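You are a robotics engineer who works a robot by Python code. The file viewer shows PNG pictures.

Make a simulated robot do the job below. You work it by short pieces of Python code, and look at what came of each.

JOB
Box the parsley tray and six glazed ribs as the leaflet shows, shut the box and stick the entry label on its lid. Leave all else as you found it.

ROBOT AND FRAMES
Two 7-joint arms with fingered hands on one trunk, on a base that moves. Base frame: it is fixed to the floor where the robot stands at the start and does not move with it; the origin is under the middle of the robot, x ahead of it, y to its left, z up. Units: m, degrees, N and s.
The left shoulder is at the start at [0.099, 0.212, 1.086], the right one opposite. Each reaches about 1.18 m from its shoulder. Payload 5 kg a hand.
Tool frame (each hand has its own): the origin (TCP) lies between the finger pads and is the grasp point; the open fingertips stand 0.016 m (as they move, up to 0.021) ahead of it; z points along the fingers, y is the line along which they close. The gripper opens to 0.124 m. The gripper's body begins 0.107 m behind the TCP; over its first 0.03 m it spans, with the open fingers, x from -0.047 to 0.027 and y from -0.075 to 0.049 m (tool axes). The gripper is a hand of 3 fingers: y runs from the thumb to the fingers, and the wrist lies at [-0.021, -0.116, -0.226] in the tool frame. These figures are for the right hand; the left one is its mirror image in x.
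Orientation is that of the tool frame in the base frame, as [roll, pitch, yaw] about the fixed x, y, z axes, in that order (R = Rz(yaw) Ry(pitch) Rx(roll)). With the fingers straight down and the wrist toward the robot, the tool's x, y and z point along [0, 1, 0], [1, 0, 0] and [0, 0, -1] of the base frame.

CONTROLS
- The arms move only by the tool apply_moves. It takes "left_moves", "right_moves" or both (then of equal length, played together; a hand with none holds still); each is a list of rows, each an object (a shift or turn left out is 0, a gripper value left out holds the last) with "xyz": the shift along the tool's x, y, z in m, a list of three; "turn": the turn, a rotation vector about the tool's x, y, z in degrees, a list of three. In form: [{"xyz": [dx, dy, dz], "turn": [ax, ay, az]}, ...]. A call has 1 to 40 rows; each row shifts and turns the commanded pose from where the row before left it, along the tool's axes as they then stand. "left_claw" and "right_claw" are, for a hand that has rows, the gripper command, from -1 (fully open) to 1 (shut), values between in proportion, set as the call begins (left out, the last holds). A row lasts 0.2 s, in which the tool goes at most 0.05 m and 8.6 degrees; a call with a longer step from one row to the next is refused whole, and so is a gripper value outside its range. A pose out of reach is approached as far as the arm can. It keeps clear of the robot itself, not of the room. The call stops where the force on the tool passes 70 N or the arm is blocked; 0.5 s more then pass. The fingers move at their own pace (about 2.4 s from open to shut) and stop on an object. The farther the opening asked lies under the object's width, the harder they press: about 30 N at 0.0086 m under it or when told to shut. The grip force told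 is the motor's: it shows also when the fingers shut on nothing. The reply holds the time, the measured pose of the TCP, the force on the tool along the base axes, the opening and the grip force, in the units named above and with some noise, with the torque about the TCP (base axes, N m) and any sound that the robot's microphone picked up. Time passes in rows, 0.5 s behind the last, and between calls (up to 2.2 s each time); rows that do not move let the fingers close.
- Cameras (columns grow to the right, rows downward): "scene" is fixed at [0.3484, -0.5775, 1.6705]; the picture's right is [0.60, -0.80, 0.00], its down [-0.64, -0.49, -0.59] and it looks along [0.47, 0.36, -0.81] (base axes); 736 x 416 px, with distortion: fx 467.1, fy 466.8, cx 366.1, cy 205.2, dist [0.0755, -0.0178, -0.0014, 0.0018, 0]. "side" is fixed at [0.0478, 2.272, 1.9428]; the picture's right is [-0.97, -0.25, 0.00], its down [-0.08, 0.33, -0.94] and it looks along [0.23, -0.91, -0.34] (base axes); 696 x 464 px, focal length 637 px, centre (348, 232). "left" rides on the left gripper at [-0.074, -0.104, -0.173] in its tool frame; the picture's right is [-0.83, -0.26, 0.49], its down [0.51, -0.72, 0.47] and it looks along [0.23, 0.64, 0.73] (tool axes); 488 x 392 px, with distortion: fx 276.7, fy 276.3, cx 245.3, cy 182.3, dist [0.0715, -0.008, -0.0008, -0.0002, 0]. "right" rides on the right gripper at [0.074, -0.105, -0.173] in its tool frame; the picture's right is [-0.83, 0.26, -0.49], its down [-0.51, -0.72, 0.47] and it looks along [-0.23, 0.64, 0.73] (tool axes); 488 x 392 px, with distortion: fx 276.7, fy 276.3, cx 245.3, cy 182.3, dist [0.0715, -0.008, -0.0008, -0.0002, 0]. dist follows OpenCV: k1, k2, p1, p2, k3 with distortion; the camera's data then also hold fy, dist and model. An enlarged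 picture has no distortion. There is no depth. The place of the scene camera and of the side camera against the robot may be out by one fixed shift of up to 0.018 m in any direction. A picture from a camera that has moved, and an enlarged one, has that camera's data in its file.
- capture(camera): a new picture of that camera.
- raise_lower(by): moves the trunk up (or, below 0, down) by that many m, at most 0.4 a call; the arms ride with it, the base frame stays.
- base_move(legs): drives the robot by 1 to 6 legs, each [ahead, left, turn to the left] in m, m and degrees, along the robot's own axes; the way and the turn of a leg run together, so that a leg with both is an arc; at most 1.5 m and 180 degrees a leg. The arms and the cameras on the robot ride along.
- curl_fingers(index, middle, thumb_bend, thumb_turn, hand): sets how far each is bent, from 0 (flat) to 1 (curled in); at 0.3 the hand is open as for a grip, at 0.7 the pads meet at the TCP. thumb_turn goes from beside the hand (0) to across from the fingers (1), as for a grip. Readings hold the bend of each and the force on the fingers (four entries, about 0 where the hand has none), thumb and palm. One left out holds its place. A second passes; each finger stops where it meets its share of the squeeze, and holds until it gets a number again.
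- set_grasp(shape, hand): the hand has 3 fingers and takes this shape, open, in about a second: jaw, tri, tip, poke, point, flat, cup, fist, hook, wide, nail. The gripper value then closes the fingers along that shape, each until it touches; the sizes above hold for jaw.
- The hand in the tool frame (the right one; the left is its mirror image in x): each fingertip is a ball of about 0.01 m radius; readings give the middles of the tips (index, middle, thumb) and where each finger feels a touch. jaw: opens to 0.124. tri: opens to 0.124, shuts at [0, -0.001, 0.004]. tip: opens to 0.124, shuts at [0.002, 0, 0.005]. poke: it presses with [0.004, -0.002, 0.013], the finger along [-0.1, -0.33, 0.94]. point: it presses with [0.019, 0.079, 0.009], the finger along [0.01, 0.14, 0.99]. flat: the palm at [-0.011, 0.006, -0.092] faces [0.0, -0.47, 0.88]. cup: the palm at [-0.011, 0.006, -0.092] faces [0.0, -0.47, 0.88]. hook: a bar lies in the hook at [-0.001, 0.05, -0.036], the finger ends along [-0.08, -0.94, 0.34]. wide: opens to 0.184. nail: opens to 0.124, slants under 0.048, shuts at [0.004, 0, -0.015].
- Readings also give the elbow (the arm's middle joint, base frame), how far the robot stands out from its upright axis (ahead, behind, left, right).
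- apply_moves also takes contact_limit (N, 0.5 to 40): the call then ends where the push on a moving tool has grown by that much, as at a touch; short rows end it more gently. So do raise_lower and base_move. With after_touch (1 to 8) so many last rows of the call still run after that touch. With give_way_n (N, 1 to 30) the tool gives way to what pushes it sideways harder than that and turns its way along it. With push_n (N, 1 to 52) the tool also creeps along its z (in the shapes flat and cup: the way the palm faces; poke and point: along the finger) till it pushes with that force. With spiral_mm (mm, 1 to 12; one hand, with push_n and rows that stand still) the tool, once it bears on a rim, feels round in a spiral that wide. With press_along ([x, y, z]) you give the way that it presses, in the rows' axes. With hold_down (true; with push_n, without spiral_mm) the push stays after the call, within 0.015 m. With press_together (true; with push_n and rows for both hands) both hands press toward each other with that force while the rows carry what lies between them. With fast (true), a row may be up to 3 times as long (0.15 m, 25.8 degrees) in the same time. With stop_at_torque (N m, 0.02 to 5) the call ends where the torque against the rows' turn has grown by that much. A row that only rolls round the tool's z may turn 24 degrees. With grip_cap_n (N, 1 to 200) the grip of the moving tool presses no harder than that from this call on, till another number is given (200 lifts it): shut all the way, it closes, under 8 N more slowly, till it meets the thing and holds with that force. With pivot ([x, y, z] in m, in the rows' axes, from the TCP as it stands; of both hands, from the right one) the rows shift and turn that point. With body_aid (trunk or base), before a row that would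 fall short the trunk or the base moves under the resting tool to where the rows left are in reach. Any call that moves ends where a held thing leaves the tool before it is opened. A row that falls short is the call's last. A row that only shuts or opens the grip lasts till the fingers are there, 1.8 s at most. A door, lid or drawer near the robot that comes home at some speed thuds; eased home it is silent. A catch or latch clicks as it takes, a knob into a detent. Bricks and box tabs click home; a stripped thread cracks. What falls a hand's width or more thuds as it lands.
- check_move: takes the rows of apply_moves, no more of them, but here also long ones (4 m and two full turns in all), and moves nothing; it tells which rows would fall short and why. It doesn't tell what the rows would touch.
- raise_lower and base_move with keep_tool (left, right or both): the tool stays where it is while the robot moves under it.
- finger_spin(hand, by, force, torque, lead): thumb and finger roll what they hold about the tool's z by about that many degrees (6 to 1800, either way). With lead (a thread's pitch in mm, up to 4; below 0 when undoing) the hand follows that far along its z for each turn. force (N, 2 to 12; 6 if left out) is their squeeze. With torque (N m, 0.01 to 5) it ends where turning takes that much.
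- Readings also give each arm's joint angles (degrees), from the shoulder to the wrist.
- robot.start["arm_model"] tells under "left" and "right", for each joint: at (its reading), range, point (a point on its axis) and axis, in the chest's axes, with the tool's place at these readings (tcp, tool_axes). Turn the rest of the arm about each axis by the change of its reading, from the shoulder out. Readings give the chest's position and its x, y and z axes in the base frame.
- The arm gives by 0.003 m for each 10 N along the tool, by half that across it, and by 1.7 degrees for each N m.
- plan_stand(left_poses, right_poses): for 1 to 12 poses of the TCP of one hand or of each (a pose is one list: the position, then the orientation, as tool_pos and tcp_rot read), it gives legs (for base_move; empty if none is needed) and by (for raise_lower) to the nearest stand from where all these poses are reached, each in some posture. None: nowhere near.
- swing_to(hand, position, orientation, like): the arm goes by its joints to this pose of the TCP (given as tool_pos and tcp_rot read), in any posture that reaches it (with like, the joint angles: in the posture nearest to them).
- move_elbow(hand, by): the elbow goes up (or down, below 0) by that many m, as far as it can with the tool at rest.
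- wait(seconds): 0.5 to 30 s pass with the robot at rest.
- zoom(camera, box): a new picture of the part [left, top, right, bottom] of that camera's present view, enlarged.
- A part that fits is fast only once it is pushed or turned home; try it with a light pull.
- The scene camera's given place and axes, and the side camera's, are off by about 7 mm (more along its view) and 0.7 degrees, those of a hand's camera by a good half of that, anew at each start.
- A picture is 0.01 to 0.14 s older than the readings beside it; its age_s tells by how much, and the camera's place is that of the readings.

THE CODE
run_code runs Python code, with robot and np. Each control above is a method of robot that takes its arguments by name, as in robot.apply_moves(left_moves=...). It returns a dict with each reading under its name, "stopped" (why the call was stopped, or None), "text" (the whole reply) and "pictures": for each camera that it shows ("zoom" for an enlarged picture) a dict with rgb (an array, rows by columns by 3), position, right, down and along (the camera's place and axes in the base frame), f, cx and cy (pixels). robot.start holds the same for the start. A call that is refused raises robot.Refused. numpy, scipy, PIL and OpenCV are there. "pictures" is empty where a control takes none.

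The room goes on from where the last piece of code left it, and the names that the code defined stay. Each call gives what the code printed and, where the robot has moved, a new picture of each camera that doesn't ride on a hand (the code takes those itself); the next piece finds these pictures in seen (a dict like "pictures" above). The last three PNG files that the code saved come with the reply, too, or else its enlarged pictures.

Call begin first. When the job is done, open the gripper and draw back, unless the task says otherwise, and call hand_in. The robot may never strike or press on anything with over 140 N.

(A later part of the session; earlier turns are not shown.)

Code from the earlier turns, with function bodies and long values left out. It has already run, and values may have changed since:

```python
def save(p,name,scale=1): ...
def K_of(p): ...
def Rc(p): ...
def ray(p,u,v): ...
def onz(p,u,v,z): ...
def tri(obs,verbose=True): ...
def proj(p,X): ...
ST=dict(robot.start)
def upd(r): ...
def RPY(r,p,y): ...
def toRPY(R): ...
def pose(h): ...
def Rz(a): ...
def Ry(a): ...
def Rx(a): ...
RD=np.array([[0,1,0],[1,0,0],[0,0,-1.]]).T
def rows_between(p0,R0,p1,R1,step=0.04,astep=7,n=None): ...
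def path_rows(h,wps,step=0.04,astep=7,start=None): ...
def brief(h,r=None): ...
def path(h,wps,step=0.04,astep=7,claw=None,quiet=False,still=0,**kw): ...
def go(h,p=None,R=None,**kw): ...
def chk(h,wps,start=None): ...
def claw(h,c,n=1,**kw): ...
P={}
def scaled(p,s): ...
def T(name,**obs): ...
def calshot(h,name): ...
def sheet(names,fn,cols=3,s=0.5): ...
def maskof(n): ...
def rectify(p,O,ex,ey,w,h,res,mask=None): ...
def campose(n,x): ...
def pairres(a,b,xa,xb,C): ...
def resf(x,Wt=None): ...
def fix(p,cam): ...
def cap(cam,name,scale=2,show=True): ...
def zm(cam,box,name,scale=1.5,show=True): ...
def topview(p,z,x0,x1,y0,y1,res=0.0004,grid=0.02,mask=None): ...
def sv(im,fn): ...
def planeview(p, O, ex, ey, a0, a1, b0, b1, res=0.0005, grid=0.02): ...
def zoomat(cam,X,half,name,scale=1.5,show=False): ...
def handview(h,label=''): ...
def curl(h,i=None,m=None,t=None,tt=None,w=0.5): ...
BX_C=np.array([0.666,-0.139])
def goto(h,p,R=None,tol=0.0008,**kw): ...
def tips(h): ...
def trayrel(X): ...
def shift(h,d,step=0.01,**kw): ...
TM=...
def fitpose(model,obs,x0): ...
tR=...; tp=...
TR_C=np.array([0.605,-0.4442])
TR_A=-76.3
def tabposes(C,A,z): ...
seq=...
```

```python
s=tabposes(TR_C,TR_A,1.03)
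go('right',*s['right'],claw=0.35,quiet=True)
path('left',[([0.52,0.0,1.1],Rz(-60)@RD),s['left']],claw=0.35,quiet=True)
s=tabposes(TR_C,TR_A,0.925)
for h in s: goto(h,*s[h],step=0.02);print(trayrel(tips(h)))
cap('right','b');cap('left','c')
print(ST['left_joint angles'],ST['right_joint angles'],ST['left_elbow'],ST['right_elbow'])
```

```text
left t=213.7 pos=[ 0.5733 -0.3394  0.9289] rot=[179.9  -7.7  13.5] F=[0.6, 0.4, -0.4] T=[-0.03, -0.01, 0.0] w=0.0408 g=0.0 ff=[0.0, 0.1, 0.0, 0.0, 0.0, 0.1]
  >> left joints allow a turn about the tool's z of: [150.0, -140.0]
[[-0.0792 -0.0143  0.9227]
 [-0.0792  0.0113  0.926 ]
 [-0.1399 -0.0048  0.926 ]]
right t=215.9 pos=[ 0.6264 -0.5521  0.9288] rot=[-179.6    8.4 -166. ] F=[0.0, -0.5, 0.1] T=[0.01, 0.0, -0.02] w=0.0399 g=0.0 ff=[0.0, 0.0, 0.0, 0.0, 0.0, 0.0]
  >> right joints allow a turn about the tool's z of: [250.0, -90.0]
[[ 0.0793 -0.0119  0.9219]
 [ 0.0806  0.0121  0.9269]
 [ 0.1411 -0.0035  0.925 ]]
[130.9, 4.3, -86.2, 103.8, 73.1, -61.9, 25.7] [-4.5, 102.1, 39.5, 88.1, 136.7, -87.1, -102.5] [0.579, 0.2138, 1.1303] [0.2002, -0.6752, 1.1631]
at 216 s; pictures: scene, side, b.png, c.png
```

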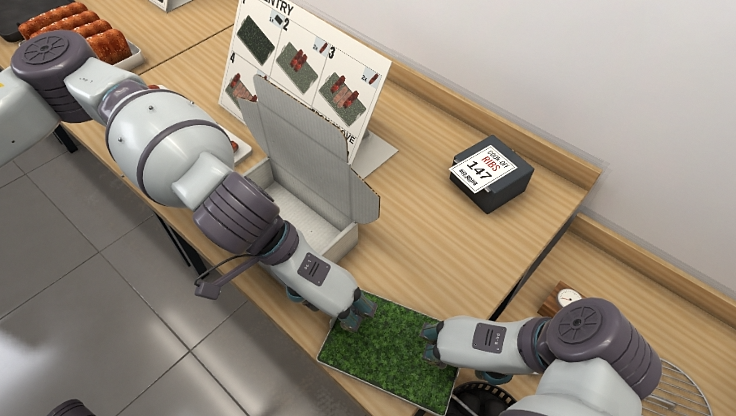

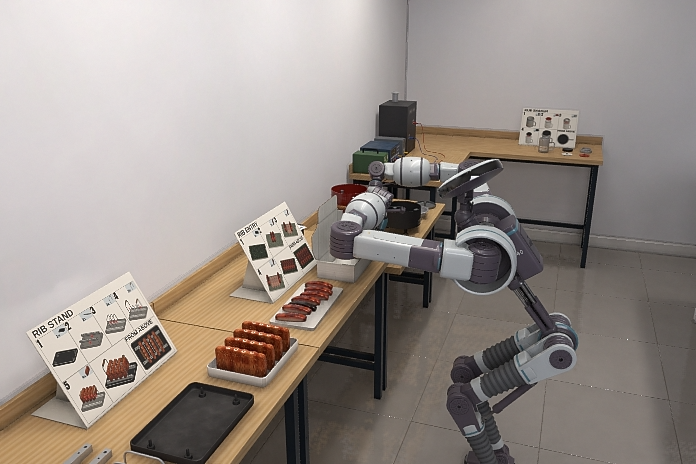

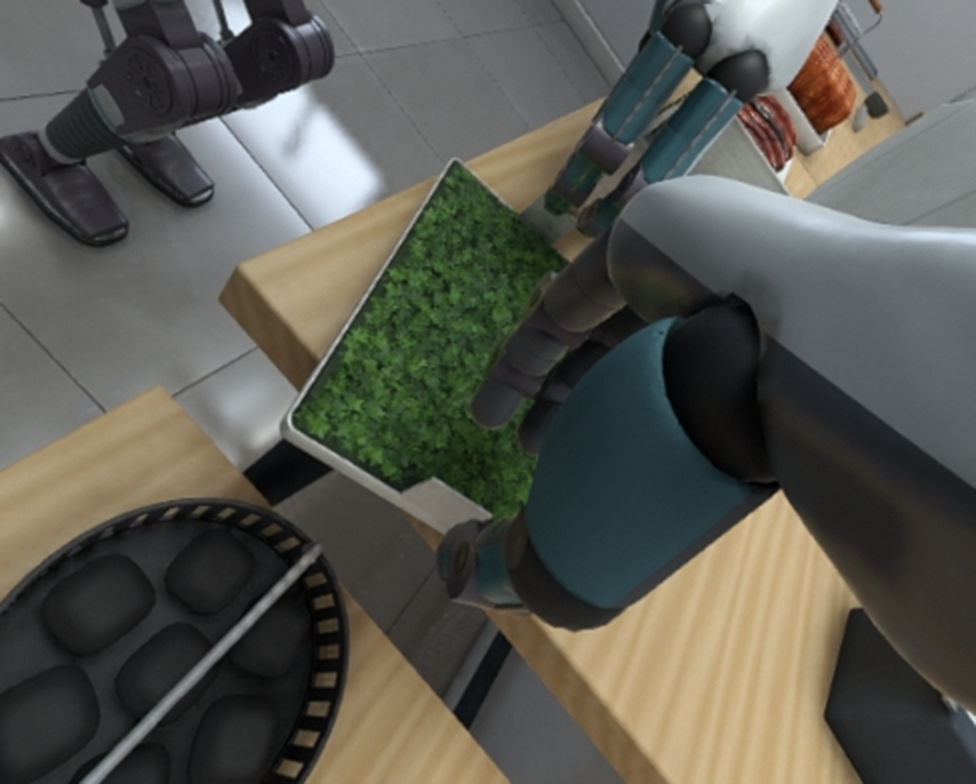

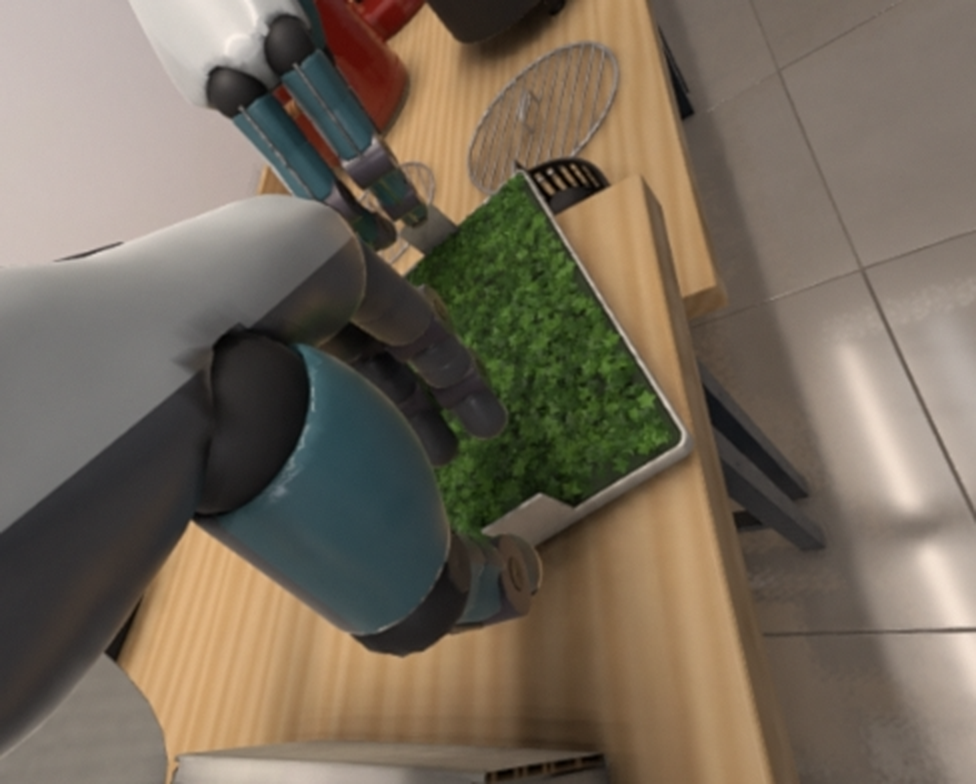

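```python
tp,tR=fitpose(TM,[('b','NR',(455,158)),('b','FR',(288,422)),('b','tFR',(434,477)),('c','tNR',(541,493)),('c','tNL',(482,530)),('c','NR',(688,437)),('c','FR',(521,172))],[0.605,-0.444,0.865,0,0,-76])
def both(wl,wr,step=0.01,astep=3,still=0,quiet=False,**kw):
    pl,pr=pose('left'),pose('right');L=[];Rr=[]
    for a,b in zip(wl,wr):
        n=max(len(rows_between(*pl,*a,step,astep)),len(rows_between(*pr,*b,step,astep)))
        L+=rows_between(*pl,*a,n=n);Rr+=rows_between(*pr,*b,n=n);pl,pr=a,b
    L+=[{'xyz':[0,0,0]}]*still;Rr+=[{'xyz':[0,0,0]}]*still
    for i in range(0,len(L),40):
        r=upd(robot.apply_moves(left_moves=L[i:i+40],right_moves=Rr[i:i+40],**kw))
        if r.get('stopped'):break
    if not quiet or r.get('stopped'): brief('left');brief('right',r)
    return r
s=tabposes(TR_C,TR_A,0.893)
both([s['left']],[s['right']],contact_limit=4)
for h in s: print(trayrel(tips(h)))
for b in (0.66,0.69):
    for h in s: curl(h,b,b,w=0);print(trayrel(tips(h)))
```

```text
pose [  0.6049  -0.4416   0.8638  -1.2035   0.3355 -76.2973] res [ 2.2 -1.7 -0.5  2.9  1.6  0.3  0.1 -2.   1.2  0.6  0.4  3.2  2.4 -3.1]
left t=217.8 pos=[ 0.5762 -0.3372  0.8962] rot=[-179.9   -8.3   13.8] F=[0.4, 0.0, 0.6] T=[0.01, -0.03, -0.04] w=0.0408 g=0.1 ff=[0.0, 0.0, 0.0, 0.1, 0.1, 0.1]
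right t=217.8 pos=[ 0.6259 -0.5527  0.897 ] rot=[ 179.8    8.1 -166.4] F=[-0.5, 0.1, -1.0] T=[0.0, -0.01, -0.03] w=0.0399 g=0.0 ff=[0.1, 0.0, 0.0, 0.1, 0.1, 0.1]
  >> left joints allow a turn about the tool's z of: [150.0, -140.0]
  >> right joints allow a turn about the tool's z of: [250.0, -90.0]
[[-0.0807 -0.0107  0.8898]
 [-0.0807  0.0148  0.8934]
 [-0.1414 -0.0016  0.8934]]
[[ 0.0796 -0.0124  0.8904]
 [ 0.0812  0.0117  0.8953]
 [ 0.1416 -0.0044  0.8929]]
{'index': 0.66, 'middle': 0.66} bend [0.66, 0.66, 0.57, 1.0] tips [[-0.0085, 0.0157, 0.0045], [0.0162, 0.0157, 0.0053], [0.0007, -0.0306, 0.003]] ff [0.1, 0.0, 0.0, 0.0, 0.0, 0.0] F [-0.1, 0.2, 0.1] None
[[-0.0951 -0.0102  0.8905]
 [-0.0952  0.0144  0.8933]
 [-0.1414 -0.0014  0.8934]]
{'index': 0.66, 'middle': 0.66} bend [0.66, 0.66, 0.58, 1.0] tips [[0.0091, 0.0162, 0.0053], [-0.016, 0.0163, 0.0045], [-0.0005, -0.0312, 0.0041]] ff [0.1, 0.0, 0.0, 0.0, 0.0, 0.0] F [-0.7, -1.1, 0.5] None
[[ 0.0941 -0.0135  0.8906]
 [ 0.094   0.0112  0.895 ]
 [ 0.1415 -0.0042  0.893 ]]
{'index': 0.69, 'middle': 0.69} bend [0.69, 0.69, 0.57, 1.0] tips [[-0.0081, 0.0115, 0.005], [0.0159, 0.0112, 0.0054], [0.0007, -0.0306, 0.003]] ff [0.1, 0.0, 0.1, 0.0, 0.0, 0.1] F [0.0, 0.3, -0.4] None
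[[-0.0993 -0.0097  0.8901]
 [-0.0997  0.0141  0.8931]
 [-0.1414 -0.0014  0.8934]]
{'index': 0.69, 'middle': 0.69} bend [0.69, 0.69, 0.58, 1.0] tips [[0.0085, 0.0113, 0.0044], [-0.0161, 0.0106, 0.0045], [-0.0005, -0.0312, 0.0041]] ff [0.0, 0.0, 0.0, 0.0, 0.1, 0.0] F [-0.6, -0.7, -0.4] None
[[ 0.099  -0.0131  0.8916]
 [ 0.0997  0.0113  0.895 ]
 [ 0.1415 -0.0042  0.893 ]]
at 221 s; pictures: scene, side
```

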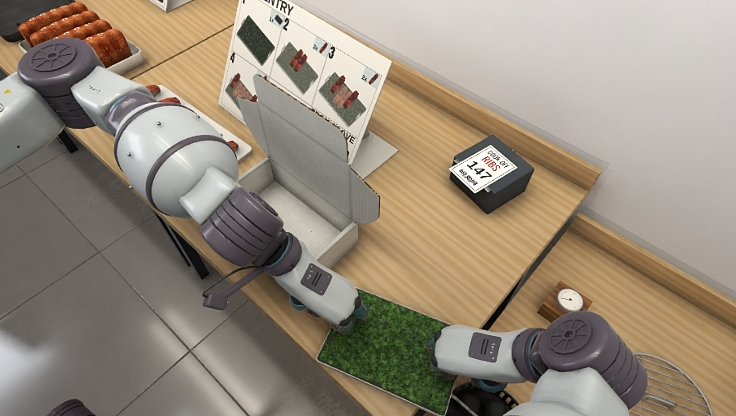

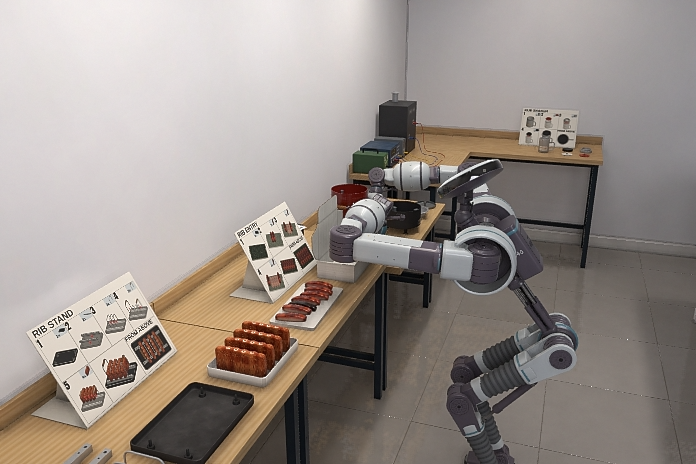

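```python
def apart(d,**kw):
    (pl,Rl),(pr,Rr)=pose('left'),pose('right');u=(pl-pr);u[2]=0;u/=np.linalg.norm(u)
    r=both([(pl+u*d/2,Rl)],[(pr-u*d/2,Rr)],quiet=True,still=2,**kw)
    print('dist',round(np.linalg.norm(pose('left')[0]-pose('right')[0]),4),ST['left_finger forces'],ST['right_finger forces'],ST['left_force'],ST['right_force'])
shift('left',Rz(TR_A)@[0,-0.0018,0],quiet=True)
for i in range(5):
    apart(0.0025)
    if sum(ST['left_finger forces'][:2])>5: break
for h in s: print(trayrel(tips(h)))
cap('right','b');cap('left','c')
```

```text
dist 0.2219 [0.0, 0.0, 0.0, 0.0, 0.1, 0.1] [0.0, 0.2, 0.0, 0.1, 0.0, 0.0] [-0.6, 0.2, -0.1] [1.2, -0.4, 0.3]
dist 0.2247 [0.2, 0.1, 0.0, 0.0, 0.0, 0.0] [0.1, 0.5, 0.0, 0.0, 0.1, 0.0] [0.8, -0.8, 0.2] [-0.1, 0.7, -0.8]
dist 0.2244 [2.7, 3.2, 0.0, 0.1, 0.0, 0.0] [3.2, 2.6, 0.0, 0.0, 0.1, 0.0] [1.5, -5.9, -0.2] [-1.4, 6.1, -1.1]
[[-0.1021 -0.0148  0.8897]
 [-0.1017  0.0089  0.8927]
 [-0.1433 -0.0056  0.8918]]
[[ 0.1012 -0.0131  0.8895]
 [ 0.1004  0.0112  0.8944]
 [ 0.1429 -0.0048  0.8918]]
at 224 s; pictures: scene, side, b.png, c.png
```

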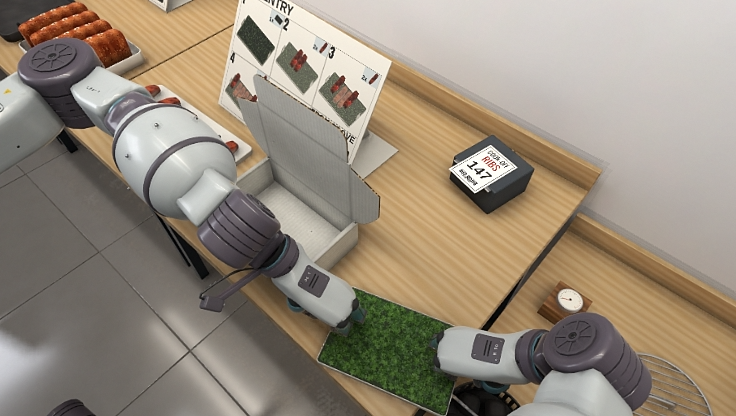

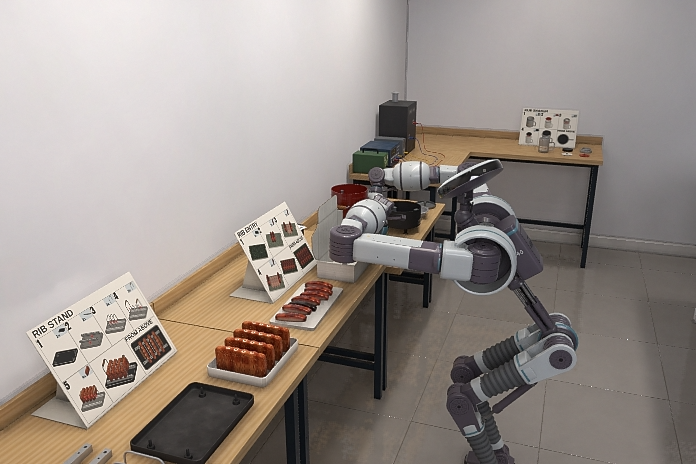

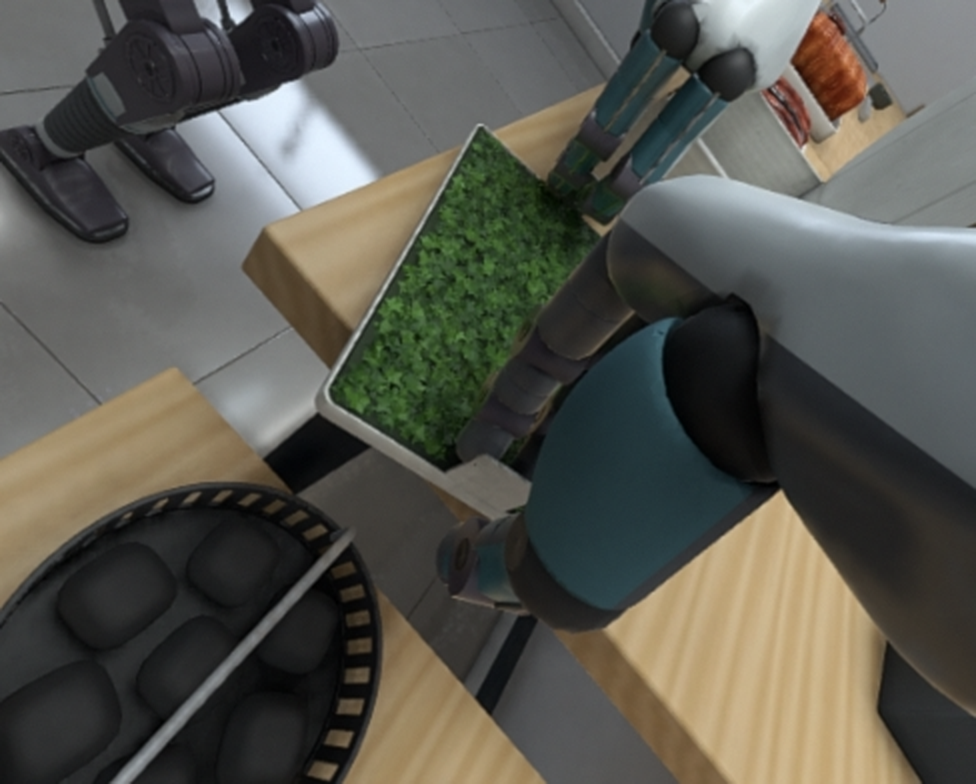

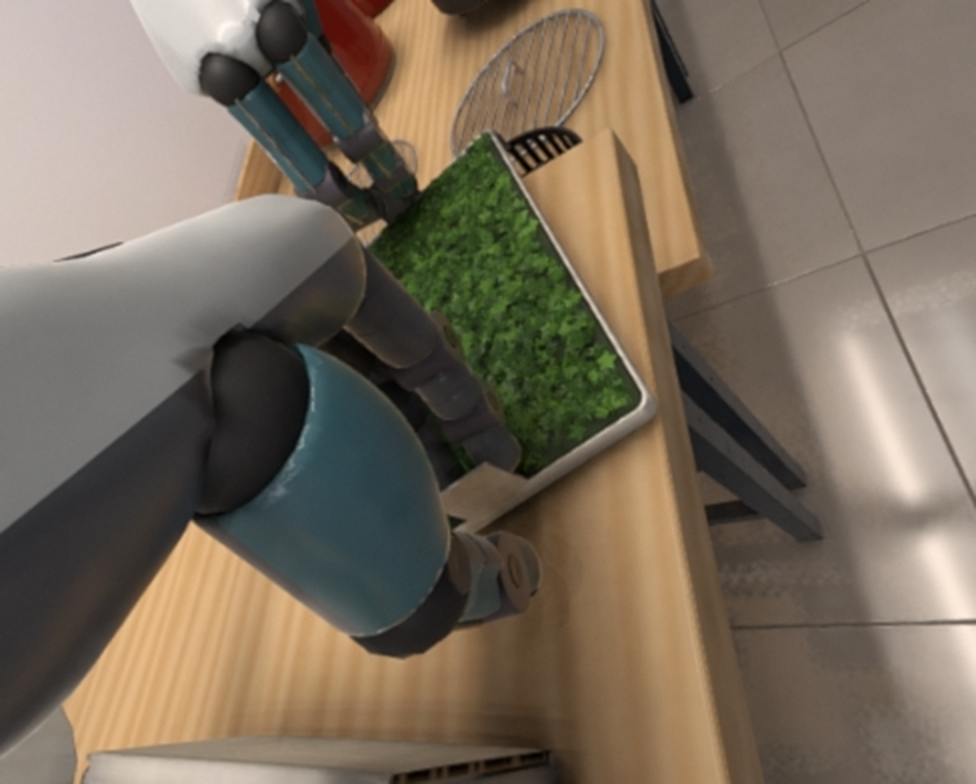

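```python
def rigid(d=(0,0,0),ang=0,n=1,**kw):
    (pl,Rl),(pr,Rr)=pose('left'),pose('right');c=(pl+pr)/2;wl=[];wr=[]
    for i in range(1,n+1):
        Q=Rz(ang*i/n);dd=np.array(d,float)*i/n
        wl.append((c+dd+Q@(pl-c),Q@Rl));wr.append((c+dd+Q@(pr-c),Q@Rr))
    r=both(wl,wr,quiet=True,**kw)
    print('L',pose('left')[0],'R',pose('right')[0],'dist',round(np.linalg.norm(pose('left')[0]-pose('right')[0]),4),'ff',ST['left_finger forces'],ST['right_finger forces'],'F',ST['left_force'],ST['right_force'])
    return r
rigid([0,0,0.012],step=0.004,still=2)
for b in (0.68,0.71):
    for h in s: curl(h,t=b,w=0)
cap('right','b');cap('left','c')
```

```text
L [ 0.5727 -0.3375  0.9076] R [ 0.6264 -0.5551  0.9091] dist 0.2241 ff [0.0, 2.0, 0.0, 0.0, 0.0, 0.0] [0.8, 1.3, 0.0, 0.1, 0.1, 0.0] F [0.5, -1.7, -0.5] [-0.9, 2.4, -0.1]
{'thumb_bend': 0.68} bend [0.69, 0.69, 0.68, 1.0] tips [[-0.0081, 0.0114, 0.0053], [0.016, 0.0116, 0.0049], [-0.0003, -0.0156, 0.0047]] ff [0.6, 0.2, 0.1, 0.1, 0.0, 0.0] F [-0.7, -0.5, 0.3] None
{'thumb_bend': 0.68} bend [0.7, 0.7, 0.67, 1.0] tips [[0.0082, 0.0091, 0.0037], [-0.0127, 0.0074, 0.0069], [0.002, -0.0154, 0.0037]] ff [1.0, 1.4, 0.0, 0.0, 0.1, 0.1] F [-0.1, 0.9, 1.0] None
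{'thumb_bend': 0.71} bend [0.68, 0.69, 0.72, 1.0] tips [[-0.0081, 0.0114, 0.0053], [0.0151, 0.011, 0.0052], [-0.0019, -0.0095, 0.0034]] ff [0.6, 1.0, 0.1, 0.0, 0.0, 0.0] F [1.5, -0.9, 1.9] None
{'thumb_bend': 0.71} bend [0.7, 0.7, 0.71, 1.0] tips [[0.0084, 0.0091, 0.0041], [-0.013, 0.008, 0.0062], [0.0016, -0.0093, 0.0036]] ff [1.2, 1.1, 0.1, 0.0, 0.0, 0.0] F [-0.2, 1.1, 0.4] None
at 232 s; pictures: scene, side, b.png, c.png
```

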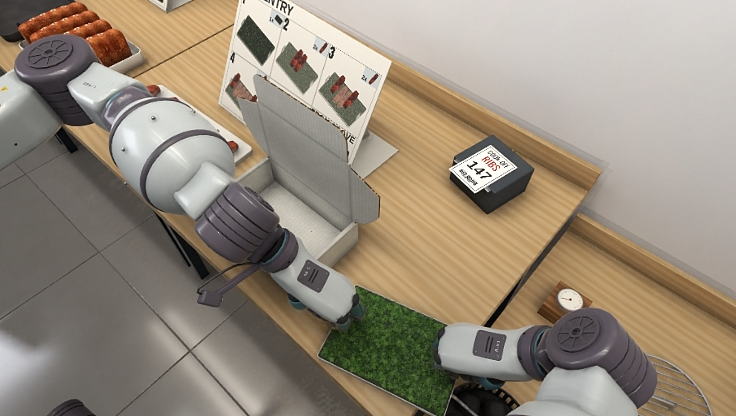

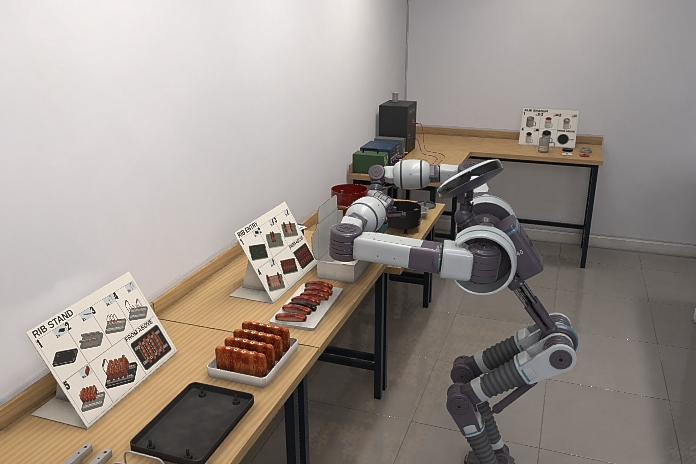

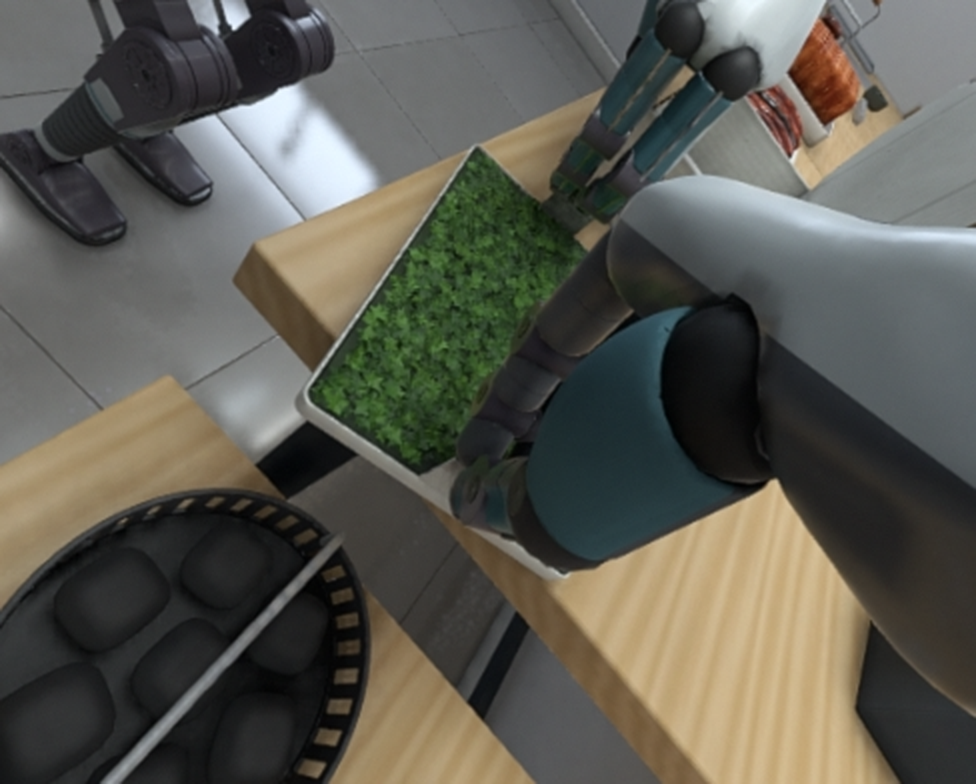

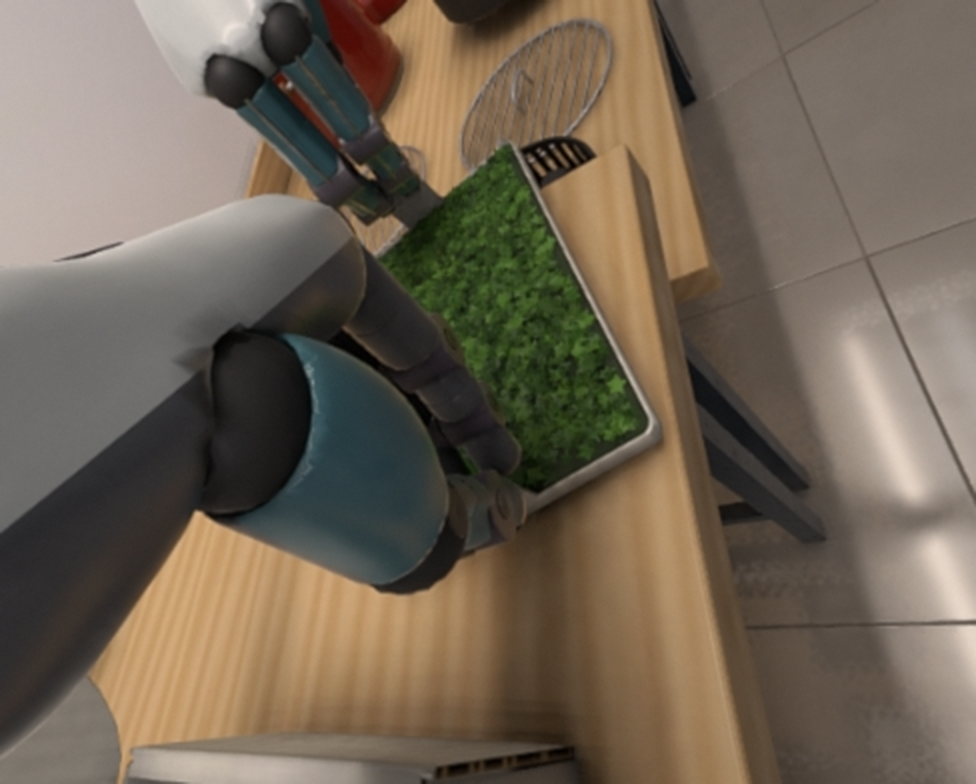

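```python
for h in s: curl(h,0.66,0.66,0.6,w=0)
s=tabposes(TR_C,TR_A,0.892)
both([s['left']],[s['right']],contact_limit=4,grip_cap_n=10)
both([s['left']],[s['right']],quiet=True,grip_cap_n=10)
for h in s: print(trayrel(tips(h)))
for b in (0.70,0.73,0.75):
    for h in s: curl(h,b,b,w=0)
upd(robot.wait(seconds=1))
for h in s: print(trayrel(tips(h)),ST[h+'_finger forces'],ST[h+'_force'])
cap('right','b');cap('left','c')
```

```text
{'index': 0.66, 'middle': 0.66, 'thumb_bend': 0.6} bend [0.66, 0.66, 0.61, 1.0] tips [[-0.0087, 0.0157, 0.0052], [0.0159, 0.0165, 0.005], [-0.0014, -0.0262, 0.0043]] ff [0.1, 0.1, 0.1, 0.1, 0.0, 0.0] F [0.2, 0.2, -0.8] None
{'index': 0.66, 'middle': 0.66, 'thumb_bend': 0.6} bend [0.66, 0.65, 0.6, 1.0] tips [[0.0077, 0.016, 0.0045], [-0.0135, 0.0154, 0.005], [0.001, -0.0271, 0.0041]] ff [0.1, 0.0, 0.0, 0.1, 0.1, 0.0] F [-0.1, 0.1, 0.4] None
left t=234.6 pos=[ 0.5746 -0.3374  0.8953] rot=[180.   -7.9  13.9] F=[-0.2, 0.3, 0.0] T=[0.01, 0.02, 0.0] w=0.0278 g=0.1 ff=[0.0, 0.1, 0.0, 0.0, 0.0, 0.1]
right t=234.6 pos=[ 0.6256 -0.5524  0.8958] rot=[ 179.8    8.1 -166.4] F=[-1.1, -0.3, 0.8] T=[0.02, 0.03, -0.04] w=0.0284 g=0.0 ff=[0.1, 0.0, 0.1, 0.1, 0.0, 0.1]
  >> left joints allow a turn about the tool's z of: [150.0, -140.0]
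  >> right joints allow a turn about the tool's z of: [250.0, -90.0]
[[-0.0954 -0.0115  0.8891]
 [-0.0945  0.0128  0.8928]
 [-0.1373 -0.0041  0.891 ]]
[[ 0.0928 -0.0108  0.8888]
 [ 0.092   0.0118  0.8916]
 [ 0.1358 -0.0039  0.8901]]
{'index': 0.7, 'middle': 0.7} bend [0.7, 0.7, 0.6, 1.0] tips [[-0.0085, 0.0089, 0.0049], [0.0145, 0.0087, 0.0036], [-0.0014, -0.0262, 0.0043]] ff [0.0, 0.1, 0.0, 0.1, 0.0, 0.0] F [-0.7, 0.5, -0.2] None
{'index': 0.7, 'middle': 0.7} bend [0.7, 0.7, 0.6, 1.0] tips [[0.0091, 0.0093, 0.0053], [-0.0166, 0.0095, 0.0056], [0.001, -0.0271, 0.0041]] ff [1.0, 0.0, 0.0, 0.0, 0.0, 0.1] F [0.2, 1.5, -0.5] None
{'index': 0.73, 'middle': 0.73} bend [0.72, 0.72, 0.6, 1.0] tips [[-0.0081, 0.0041, 0.0021], [0.0147, 0.0039, 0.0026], [-0.0007, -0.0268, 0.004]] ff [0.8, 3.0, 0.0, 0.0, 0.0, 0.0] F [0.1, -3.6, -0.4] None
{'index': 0.73, 'middle': 0.73} bend [0.7, 0.71, 0.6, 1.0] tips [[0.0088, 0.0099, 0.0047], [-0.0156, 0.0074, 0.0039], [0.001, -0.0271, 0.0041]] ff [4.0, 5.5, 0.1, 0.1, 0.1, 0.0] F [-1.1, 8.9, 0.0] None
{'index': 0.75, 'middle': 0.75} bend [0.73, 0.73, 0.6, 1.0] tips [[-0.0099, 0.0024, -0.0001], [0.0147, 0.0031, -0.0022], [-0.0007, -0.0268, 0.004]] ff [5.7, 4.2, 0.0, 0.1, 0.0, 0.1] F [3.4, -8.8, -0.1] None
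{'index': 0.75, 'middle': 0.75} bend [0.7, 0.7, 0.6, 1.0] tips [[0.009, 0.0096, 0.0054], [-0.0159, 0.0087, 0.0044], [0.001, -0.0271, 0.0041]] ff [4.4, 5.6, 0.1, 0.0, 0.1, 0.1] F [-2.9, 9.6, 0.2] None
[[-0.1062 -0.0147  0.8932]
 [-0.1046  0.0093  0.899 ]
 [-0.1346 -0.0048  0.8906]] [3.7, 5.9, 0.0, 0.0, 0.0, 0.1] [3.2, -9.2, -0.6]
[[ 0.0986 -0.0127  0.8877]
 [ 0.0993  0.0118  0.892 ]
 [ 0.1352 -0.0047  0.8899]] [4.4, 5.3, 0.0, 0.0, 0.0, 0.0] [-2.3, 9.7, -0.4]
at 244 s; pictures: scene, side, b.png, c.png
```

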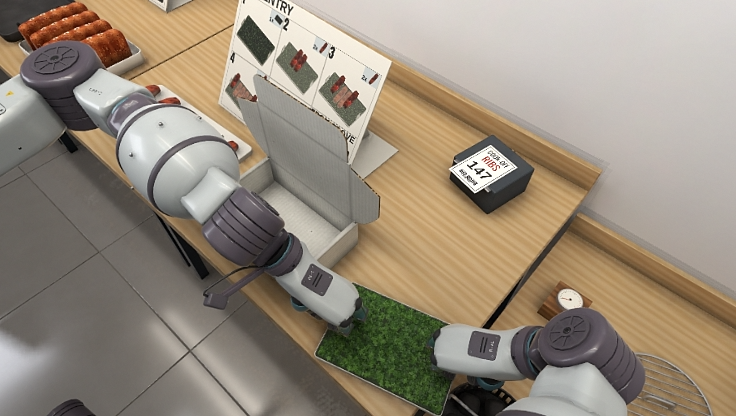

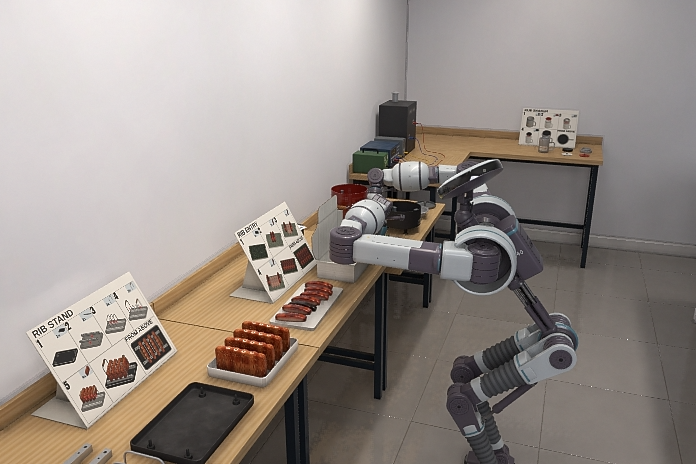

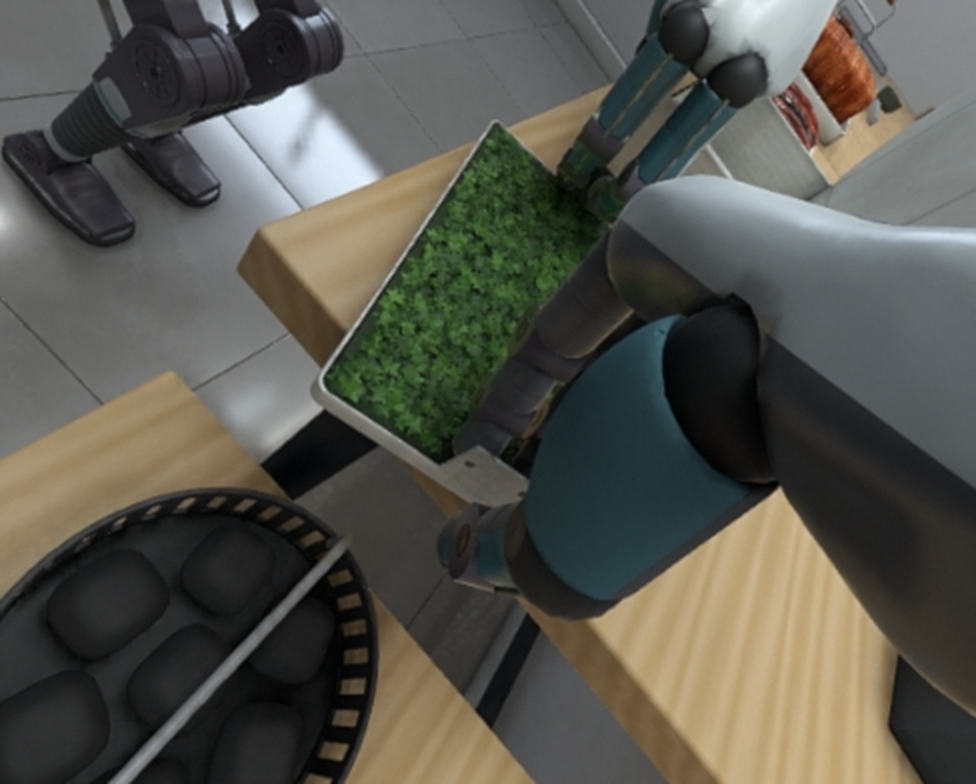

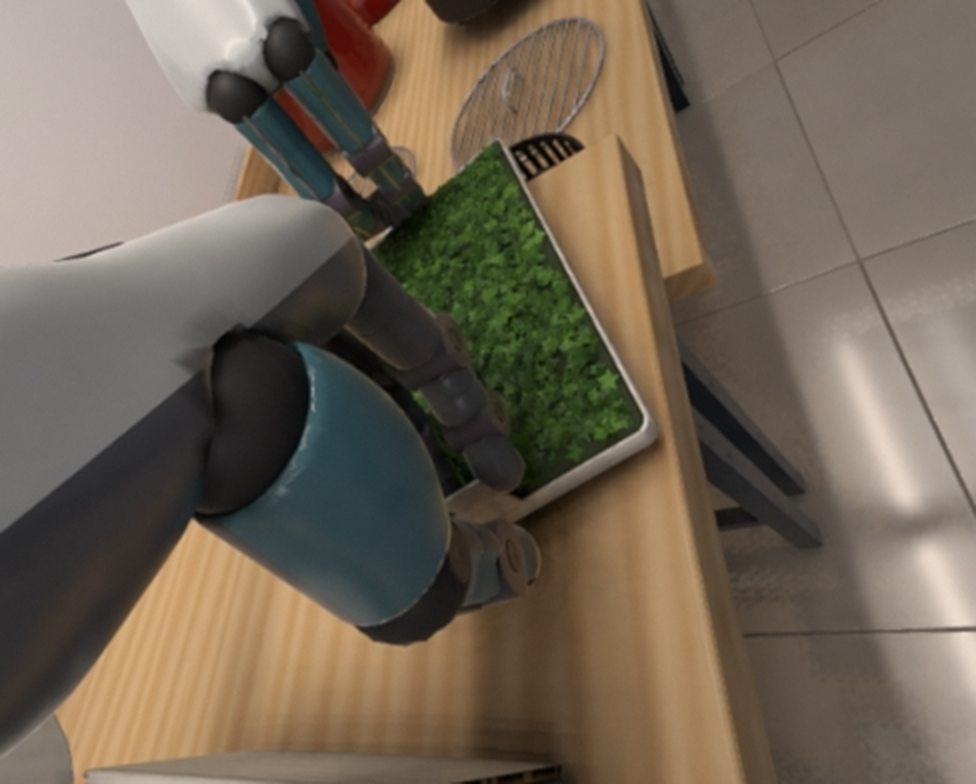

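```python
for h in s: curl(h,0.66,0.66,w=0)
for h in s: curl(h,0.52,0.52,w=0)
def tabposes(C,A,z,off=0.0):
    out={}
    for h,s in (('left',1),('right',-1)):
        R=Rz(A if h=='left' else A+180)@Rx(8*s)@RD
        t=np.r_[C,z]+Rz(A)@[-0.110*s,0,0]
        out[h]=(t-R@np.array([0.004*s,off,0.004]),R)
    return out
cap('right','b');cap('left','c')
```

```text
{'index': 0.66, 'middle': 0.66} bend [0.69, 0.68, 0.6, 1.0] tips [[-0.0105, 0.0149, 0.0034], [0.0145, 0.0165, 0.0017], [-0.0007, -0.0268, 0.004]] ff [0.8, 2.8, 0.0, 0.0, 0.1, 0.1] F [0.1, -2.8, -0.5] None
{'index': 0.66, 'middle': 0.66} bend [0.66, 0.67, 0.6, 1.0] tips [[0.0097, 0.0149, 0.0047], [-0.0158, 0.0162, 0.0058], [0.001, -0.0271, 0.0041]] ff [0.0, 0.1, 0.1, 0.1, 0.1, 0.0] F [0.6, 0.0, -0.1] None
{'index': 0.52, 'middle': 0.52} bend [0.6, 0.59, 0.61, 1.0] tips [[-0.0081, 0.0247, 0.0044], [0.0162, 0.0273, 0.0041], [-0.0006, -0.027, 0.0037]] ff [0.0, 0.1, 0.0, 0.0, 0.1, 0.0] F [-0.3, 0.5, -0.2] None
{'index': 0.52, 'middle': 0.52} bend [0.59, 0.59, 0.61, 1.0] tips [[0.0077, 0.0269, 0.0039], [-0.0145, 0.0277, 0.0053], [0.001, -0.0271, 0.0041]] ff [0.1, 0.1, 0.0, 0.1, 0.0, 0.0] F [-1.6, -0.8, 0.2] None
at 249 s; pictures: scene, side, b.png, c.png
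```

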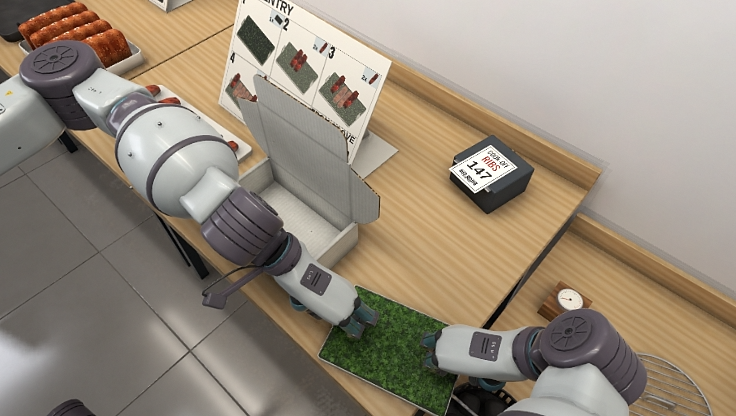

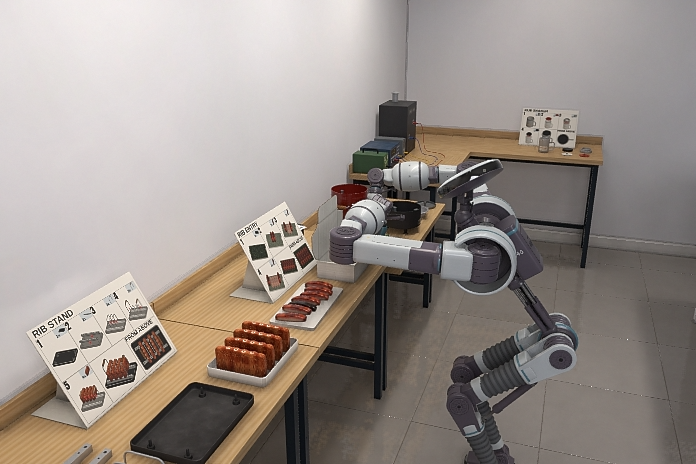

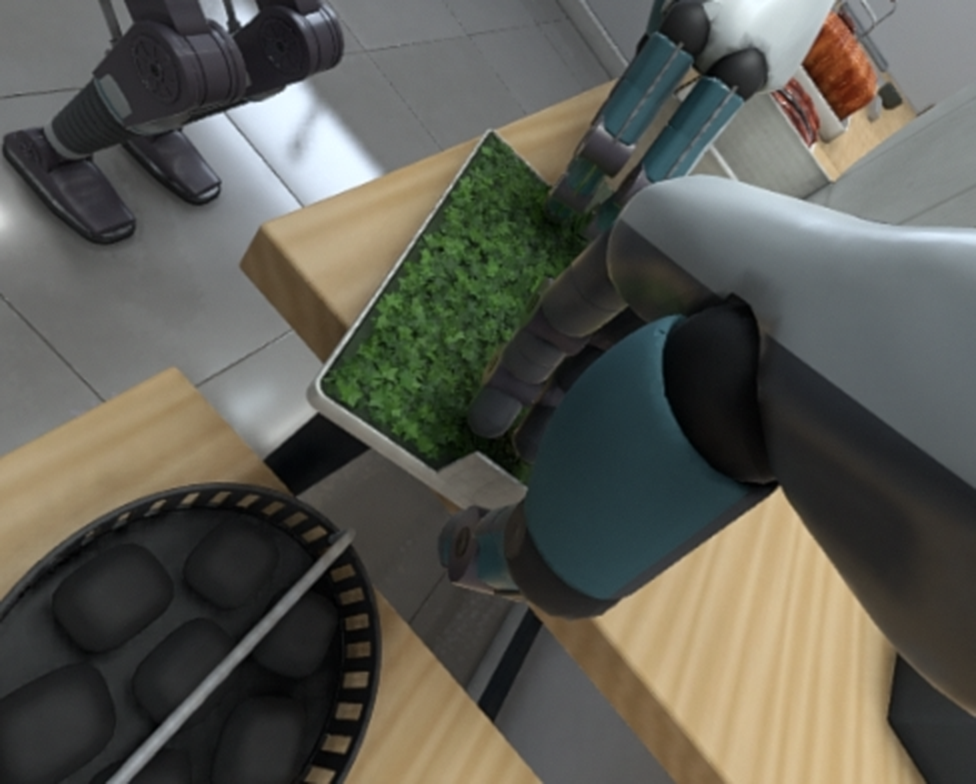

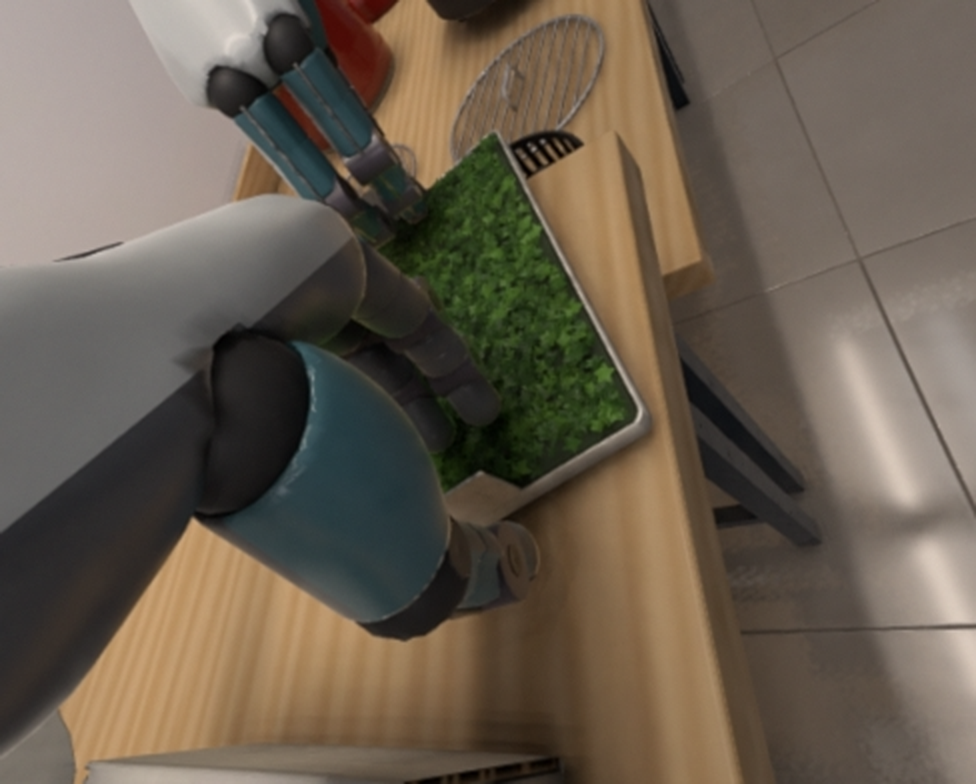

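```python
print(trayrel(onz(P['b'],476,451,0.902)),trayrel(onz(P['b'],316,384,0.873)),trayrel(onz(P['b'],490,129,0.873)))
print(trayrel(onz(P['c'],481,471,0.902)),trayrel(onz(P['c'],645,411,0.873)),trayrel(onz(P['c'],495,131,0.873)))
tp,tR=fitpose(TM,[('b','NR',(490,129)),('b','FR',(316,384)),('b','tFR',(476,451)),('c','tNR',(481,471)),('c','NR',(645,411)),('c','FR',(495,131))],[0.605,-0.444,0.865,0,0,-76])
print(trayrel(tp))
```

```text
[ 0.1114 -0.0166  0.902 ] [ 0.1063 -0.0723  0.873 ] [-0.1109 -0.0641  0.873 ]
[-0.1095 -0.0115  0.902 ] [-0.1089 -0.0686  0.873 ] [ 0.1071 -0.0748  0.873 ]
pose [  0.6063  -0.4449   0.8637  -2.0928  -0.0593 -77.7522] res [-6.  -9.4 -7.   5.3  0.4 -1.7 -0.4  2.3 -3.   7.1 -7.8 -1.8]
[0.001  0.0011 0.8637]
at 249 s; pictures: none, as the robot has not moved
```

```python
TR_C=TR_C+(Rz(TR_A)@[0,0.0015,0])[:2];TR_A=-77.6
for h in s: curl(h,0.52,0.52,0.68,w=1)
s=tabposes(TR_C,TR_A,0.8915,0.024)
both([s['left']],[s['right']],quiet=True,step=0.006)
both([s['left']],[s['right']],quiet=True)
for h in s: print(trayrel(tips(h)),ST[h+'_finger forces'])
for b in (0.555,0.60):
    for h in s: curl(h,b,b,w=0)
upd(robot.wait(seconds=1))
for h in s: print(trayrel(tips(h)),ST[h+'_finger forces'],ST[h+'_force'])
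cap('right','b0',show=False);cap('left','c0',show=False)
rigid([0,0,0.015],step=0.004,still=2)
cap('right','b',show=False);cap('left','c',show=False)
sheet(['b0','c0','b','c'],'sheet.png',2,0.8)
```

```text
{'index': 0.52, 'middle': 0.52, 'thumb_bend': 0.68} bend [0.52, 0.52, 0.68, 1.0] tips [[-0.0084, 0.0371, 0.0053], [0.0158, 0.0371, 0.0052], [-0.0019, -0.0128, 0.0033]] ff [0.0, 0.0, 0.0, 0.0, 0.0, 0.0] F [-0.1, 0.2, 0.7] None
{'index': 0.52, 'middle': 0.52, 'thumb_bend': 0.68} bend [0.52, 0.52, 0.67, 1.0] tips [[0.0081, 0.0362, 0.0048], [-0.0151, 0.0378, 0.0055], [0.0029, -0.012, 0.003]] ff [0.0, 0.0, 0.1, 0.0, 0.0, 0.1] F [0.7, -1.3, -0.3] None
[[-0.0967 -0.0118  0.8897]
 [-0.0969  0.0116  0.8926]
 [-0.1468 -0.0061  0.8919]] [0.1, 0.0, 0.1, 0.0, 0.0, 0.0]
[[ 0.0987 -0.0126  0.8889]
 [ 0.097   0.0104  0.8916]
 [ 0.1469 -0.0075  0.8913]] [0.0, 0.0, 0.0, 0.1, 0.0, 0.1]
{'index': 0.555, 'middle': 0.555} bend [0.55, 0.55, 0.68, 1.0] tips [[-0.0077, 0.0333, 0.0043], [0.0162, 0.0321, 0.0049], [-0.0019, -0.0128, 0.0033]] ff [0.1, 0.2, 0.1, 0.1, 0.0, 0.1] F [0.0, 0.3, -1.2] None
{'index': 0.555, 'middle': 0.555} bend [0.55, 0.55, 0.67, 1.0] tips [[0.0076, 0.0338, 0.0048], [-0.0151, 0.034, 0.0053], [0.0029, -0.012, 0.003]] ff [2.2, 0.7, 0.1, 0.1, 0.0, 0.0] F [0.2, 3.0, 0.2] None
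{'index': 0.6, 'middle': 0.6} bend [0.56, 0.56, 0.67, 1.0] tips [[-0.0101, 0.0304, 0.0065], [0.0159, 0.0292, 0.0071], [-0.0021, -0.0137, 0.0031]] ff [3.2, 2.8, 0.0, 0.0, 0.1, 0.0] F [1.5, -5.7, 1.9] None
{'index': 0.6, 'middle': 0.6} bend [0.54, 0.54, 0.67, 1.0] tips [[0.0108, 0.0322, 0.0057], [-0.0173, 0.0327, 0.0071], [0.0029, -0.012, 0.003]] ff [4.0, 2.2, 0.1, 0.1, 0.0, 0.1] F [-1.1, 6.9, 1.7] None
[[-0.102  -0.014   0.8882]
 [-0.1016  0.0121  0.8922]
 [-0.1461 -0.0064  0.8926]] [3.3, 2.7, 0.0, 0.0, 0.1, 0.0] [0.8, -6.5, 1.6]
[[ 0.1005 -0.0151  0.8891]
 [ 0.0992  0.0128  0.8931]
 [ 0.1447 -0.0074  0.8926]] [4.0, 2.7, 0.0, 0.0, 0.0, 0.0] [-1.2, 7.4, 1.1]
L [ 0.5751 -0.3138  0.9117] R [ 0.6307 -0.5742  0.9093] dist 0.2663 ff [2.9, 2.7, 0.0, 0.0, 0.1, 0.0] [3.2, 2.3, 0.0, 0.0, 0.1, 0.0] F [1.3, -5.2, 0.2] [-0.5, 4.8, -0.2]
at 262 s; pictures: scene, side, sheet.png
```

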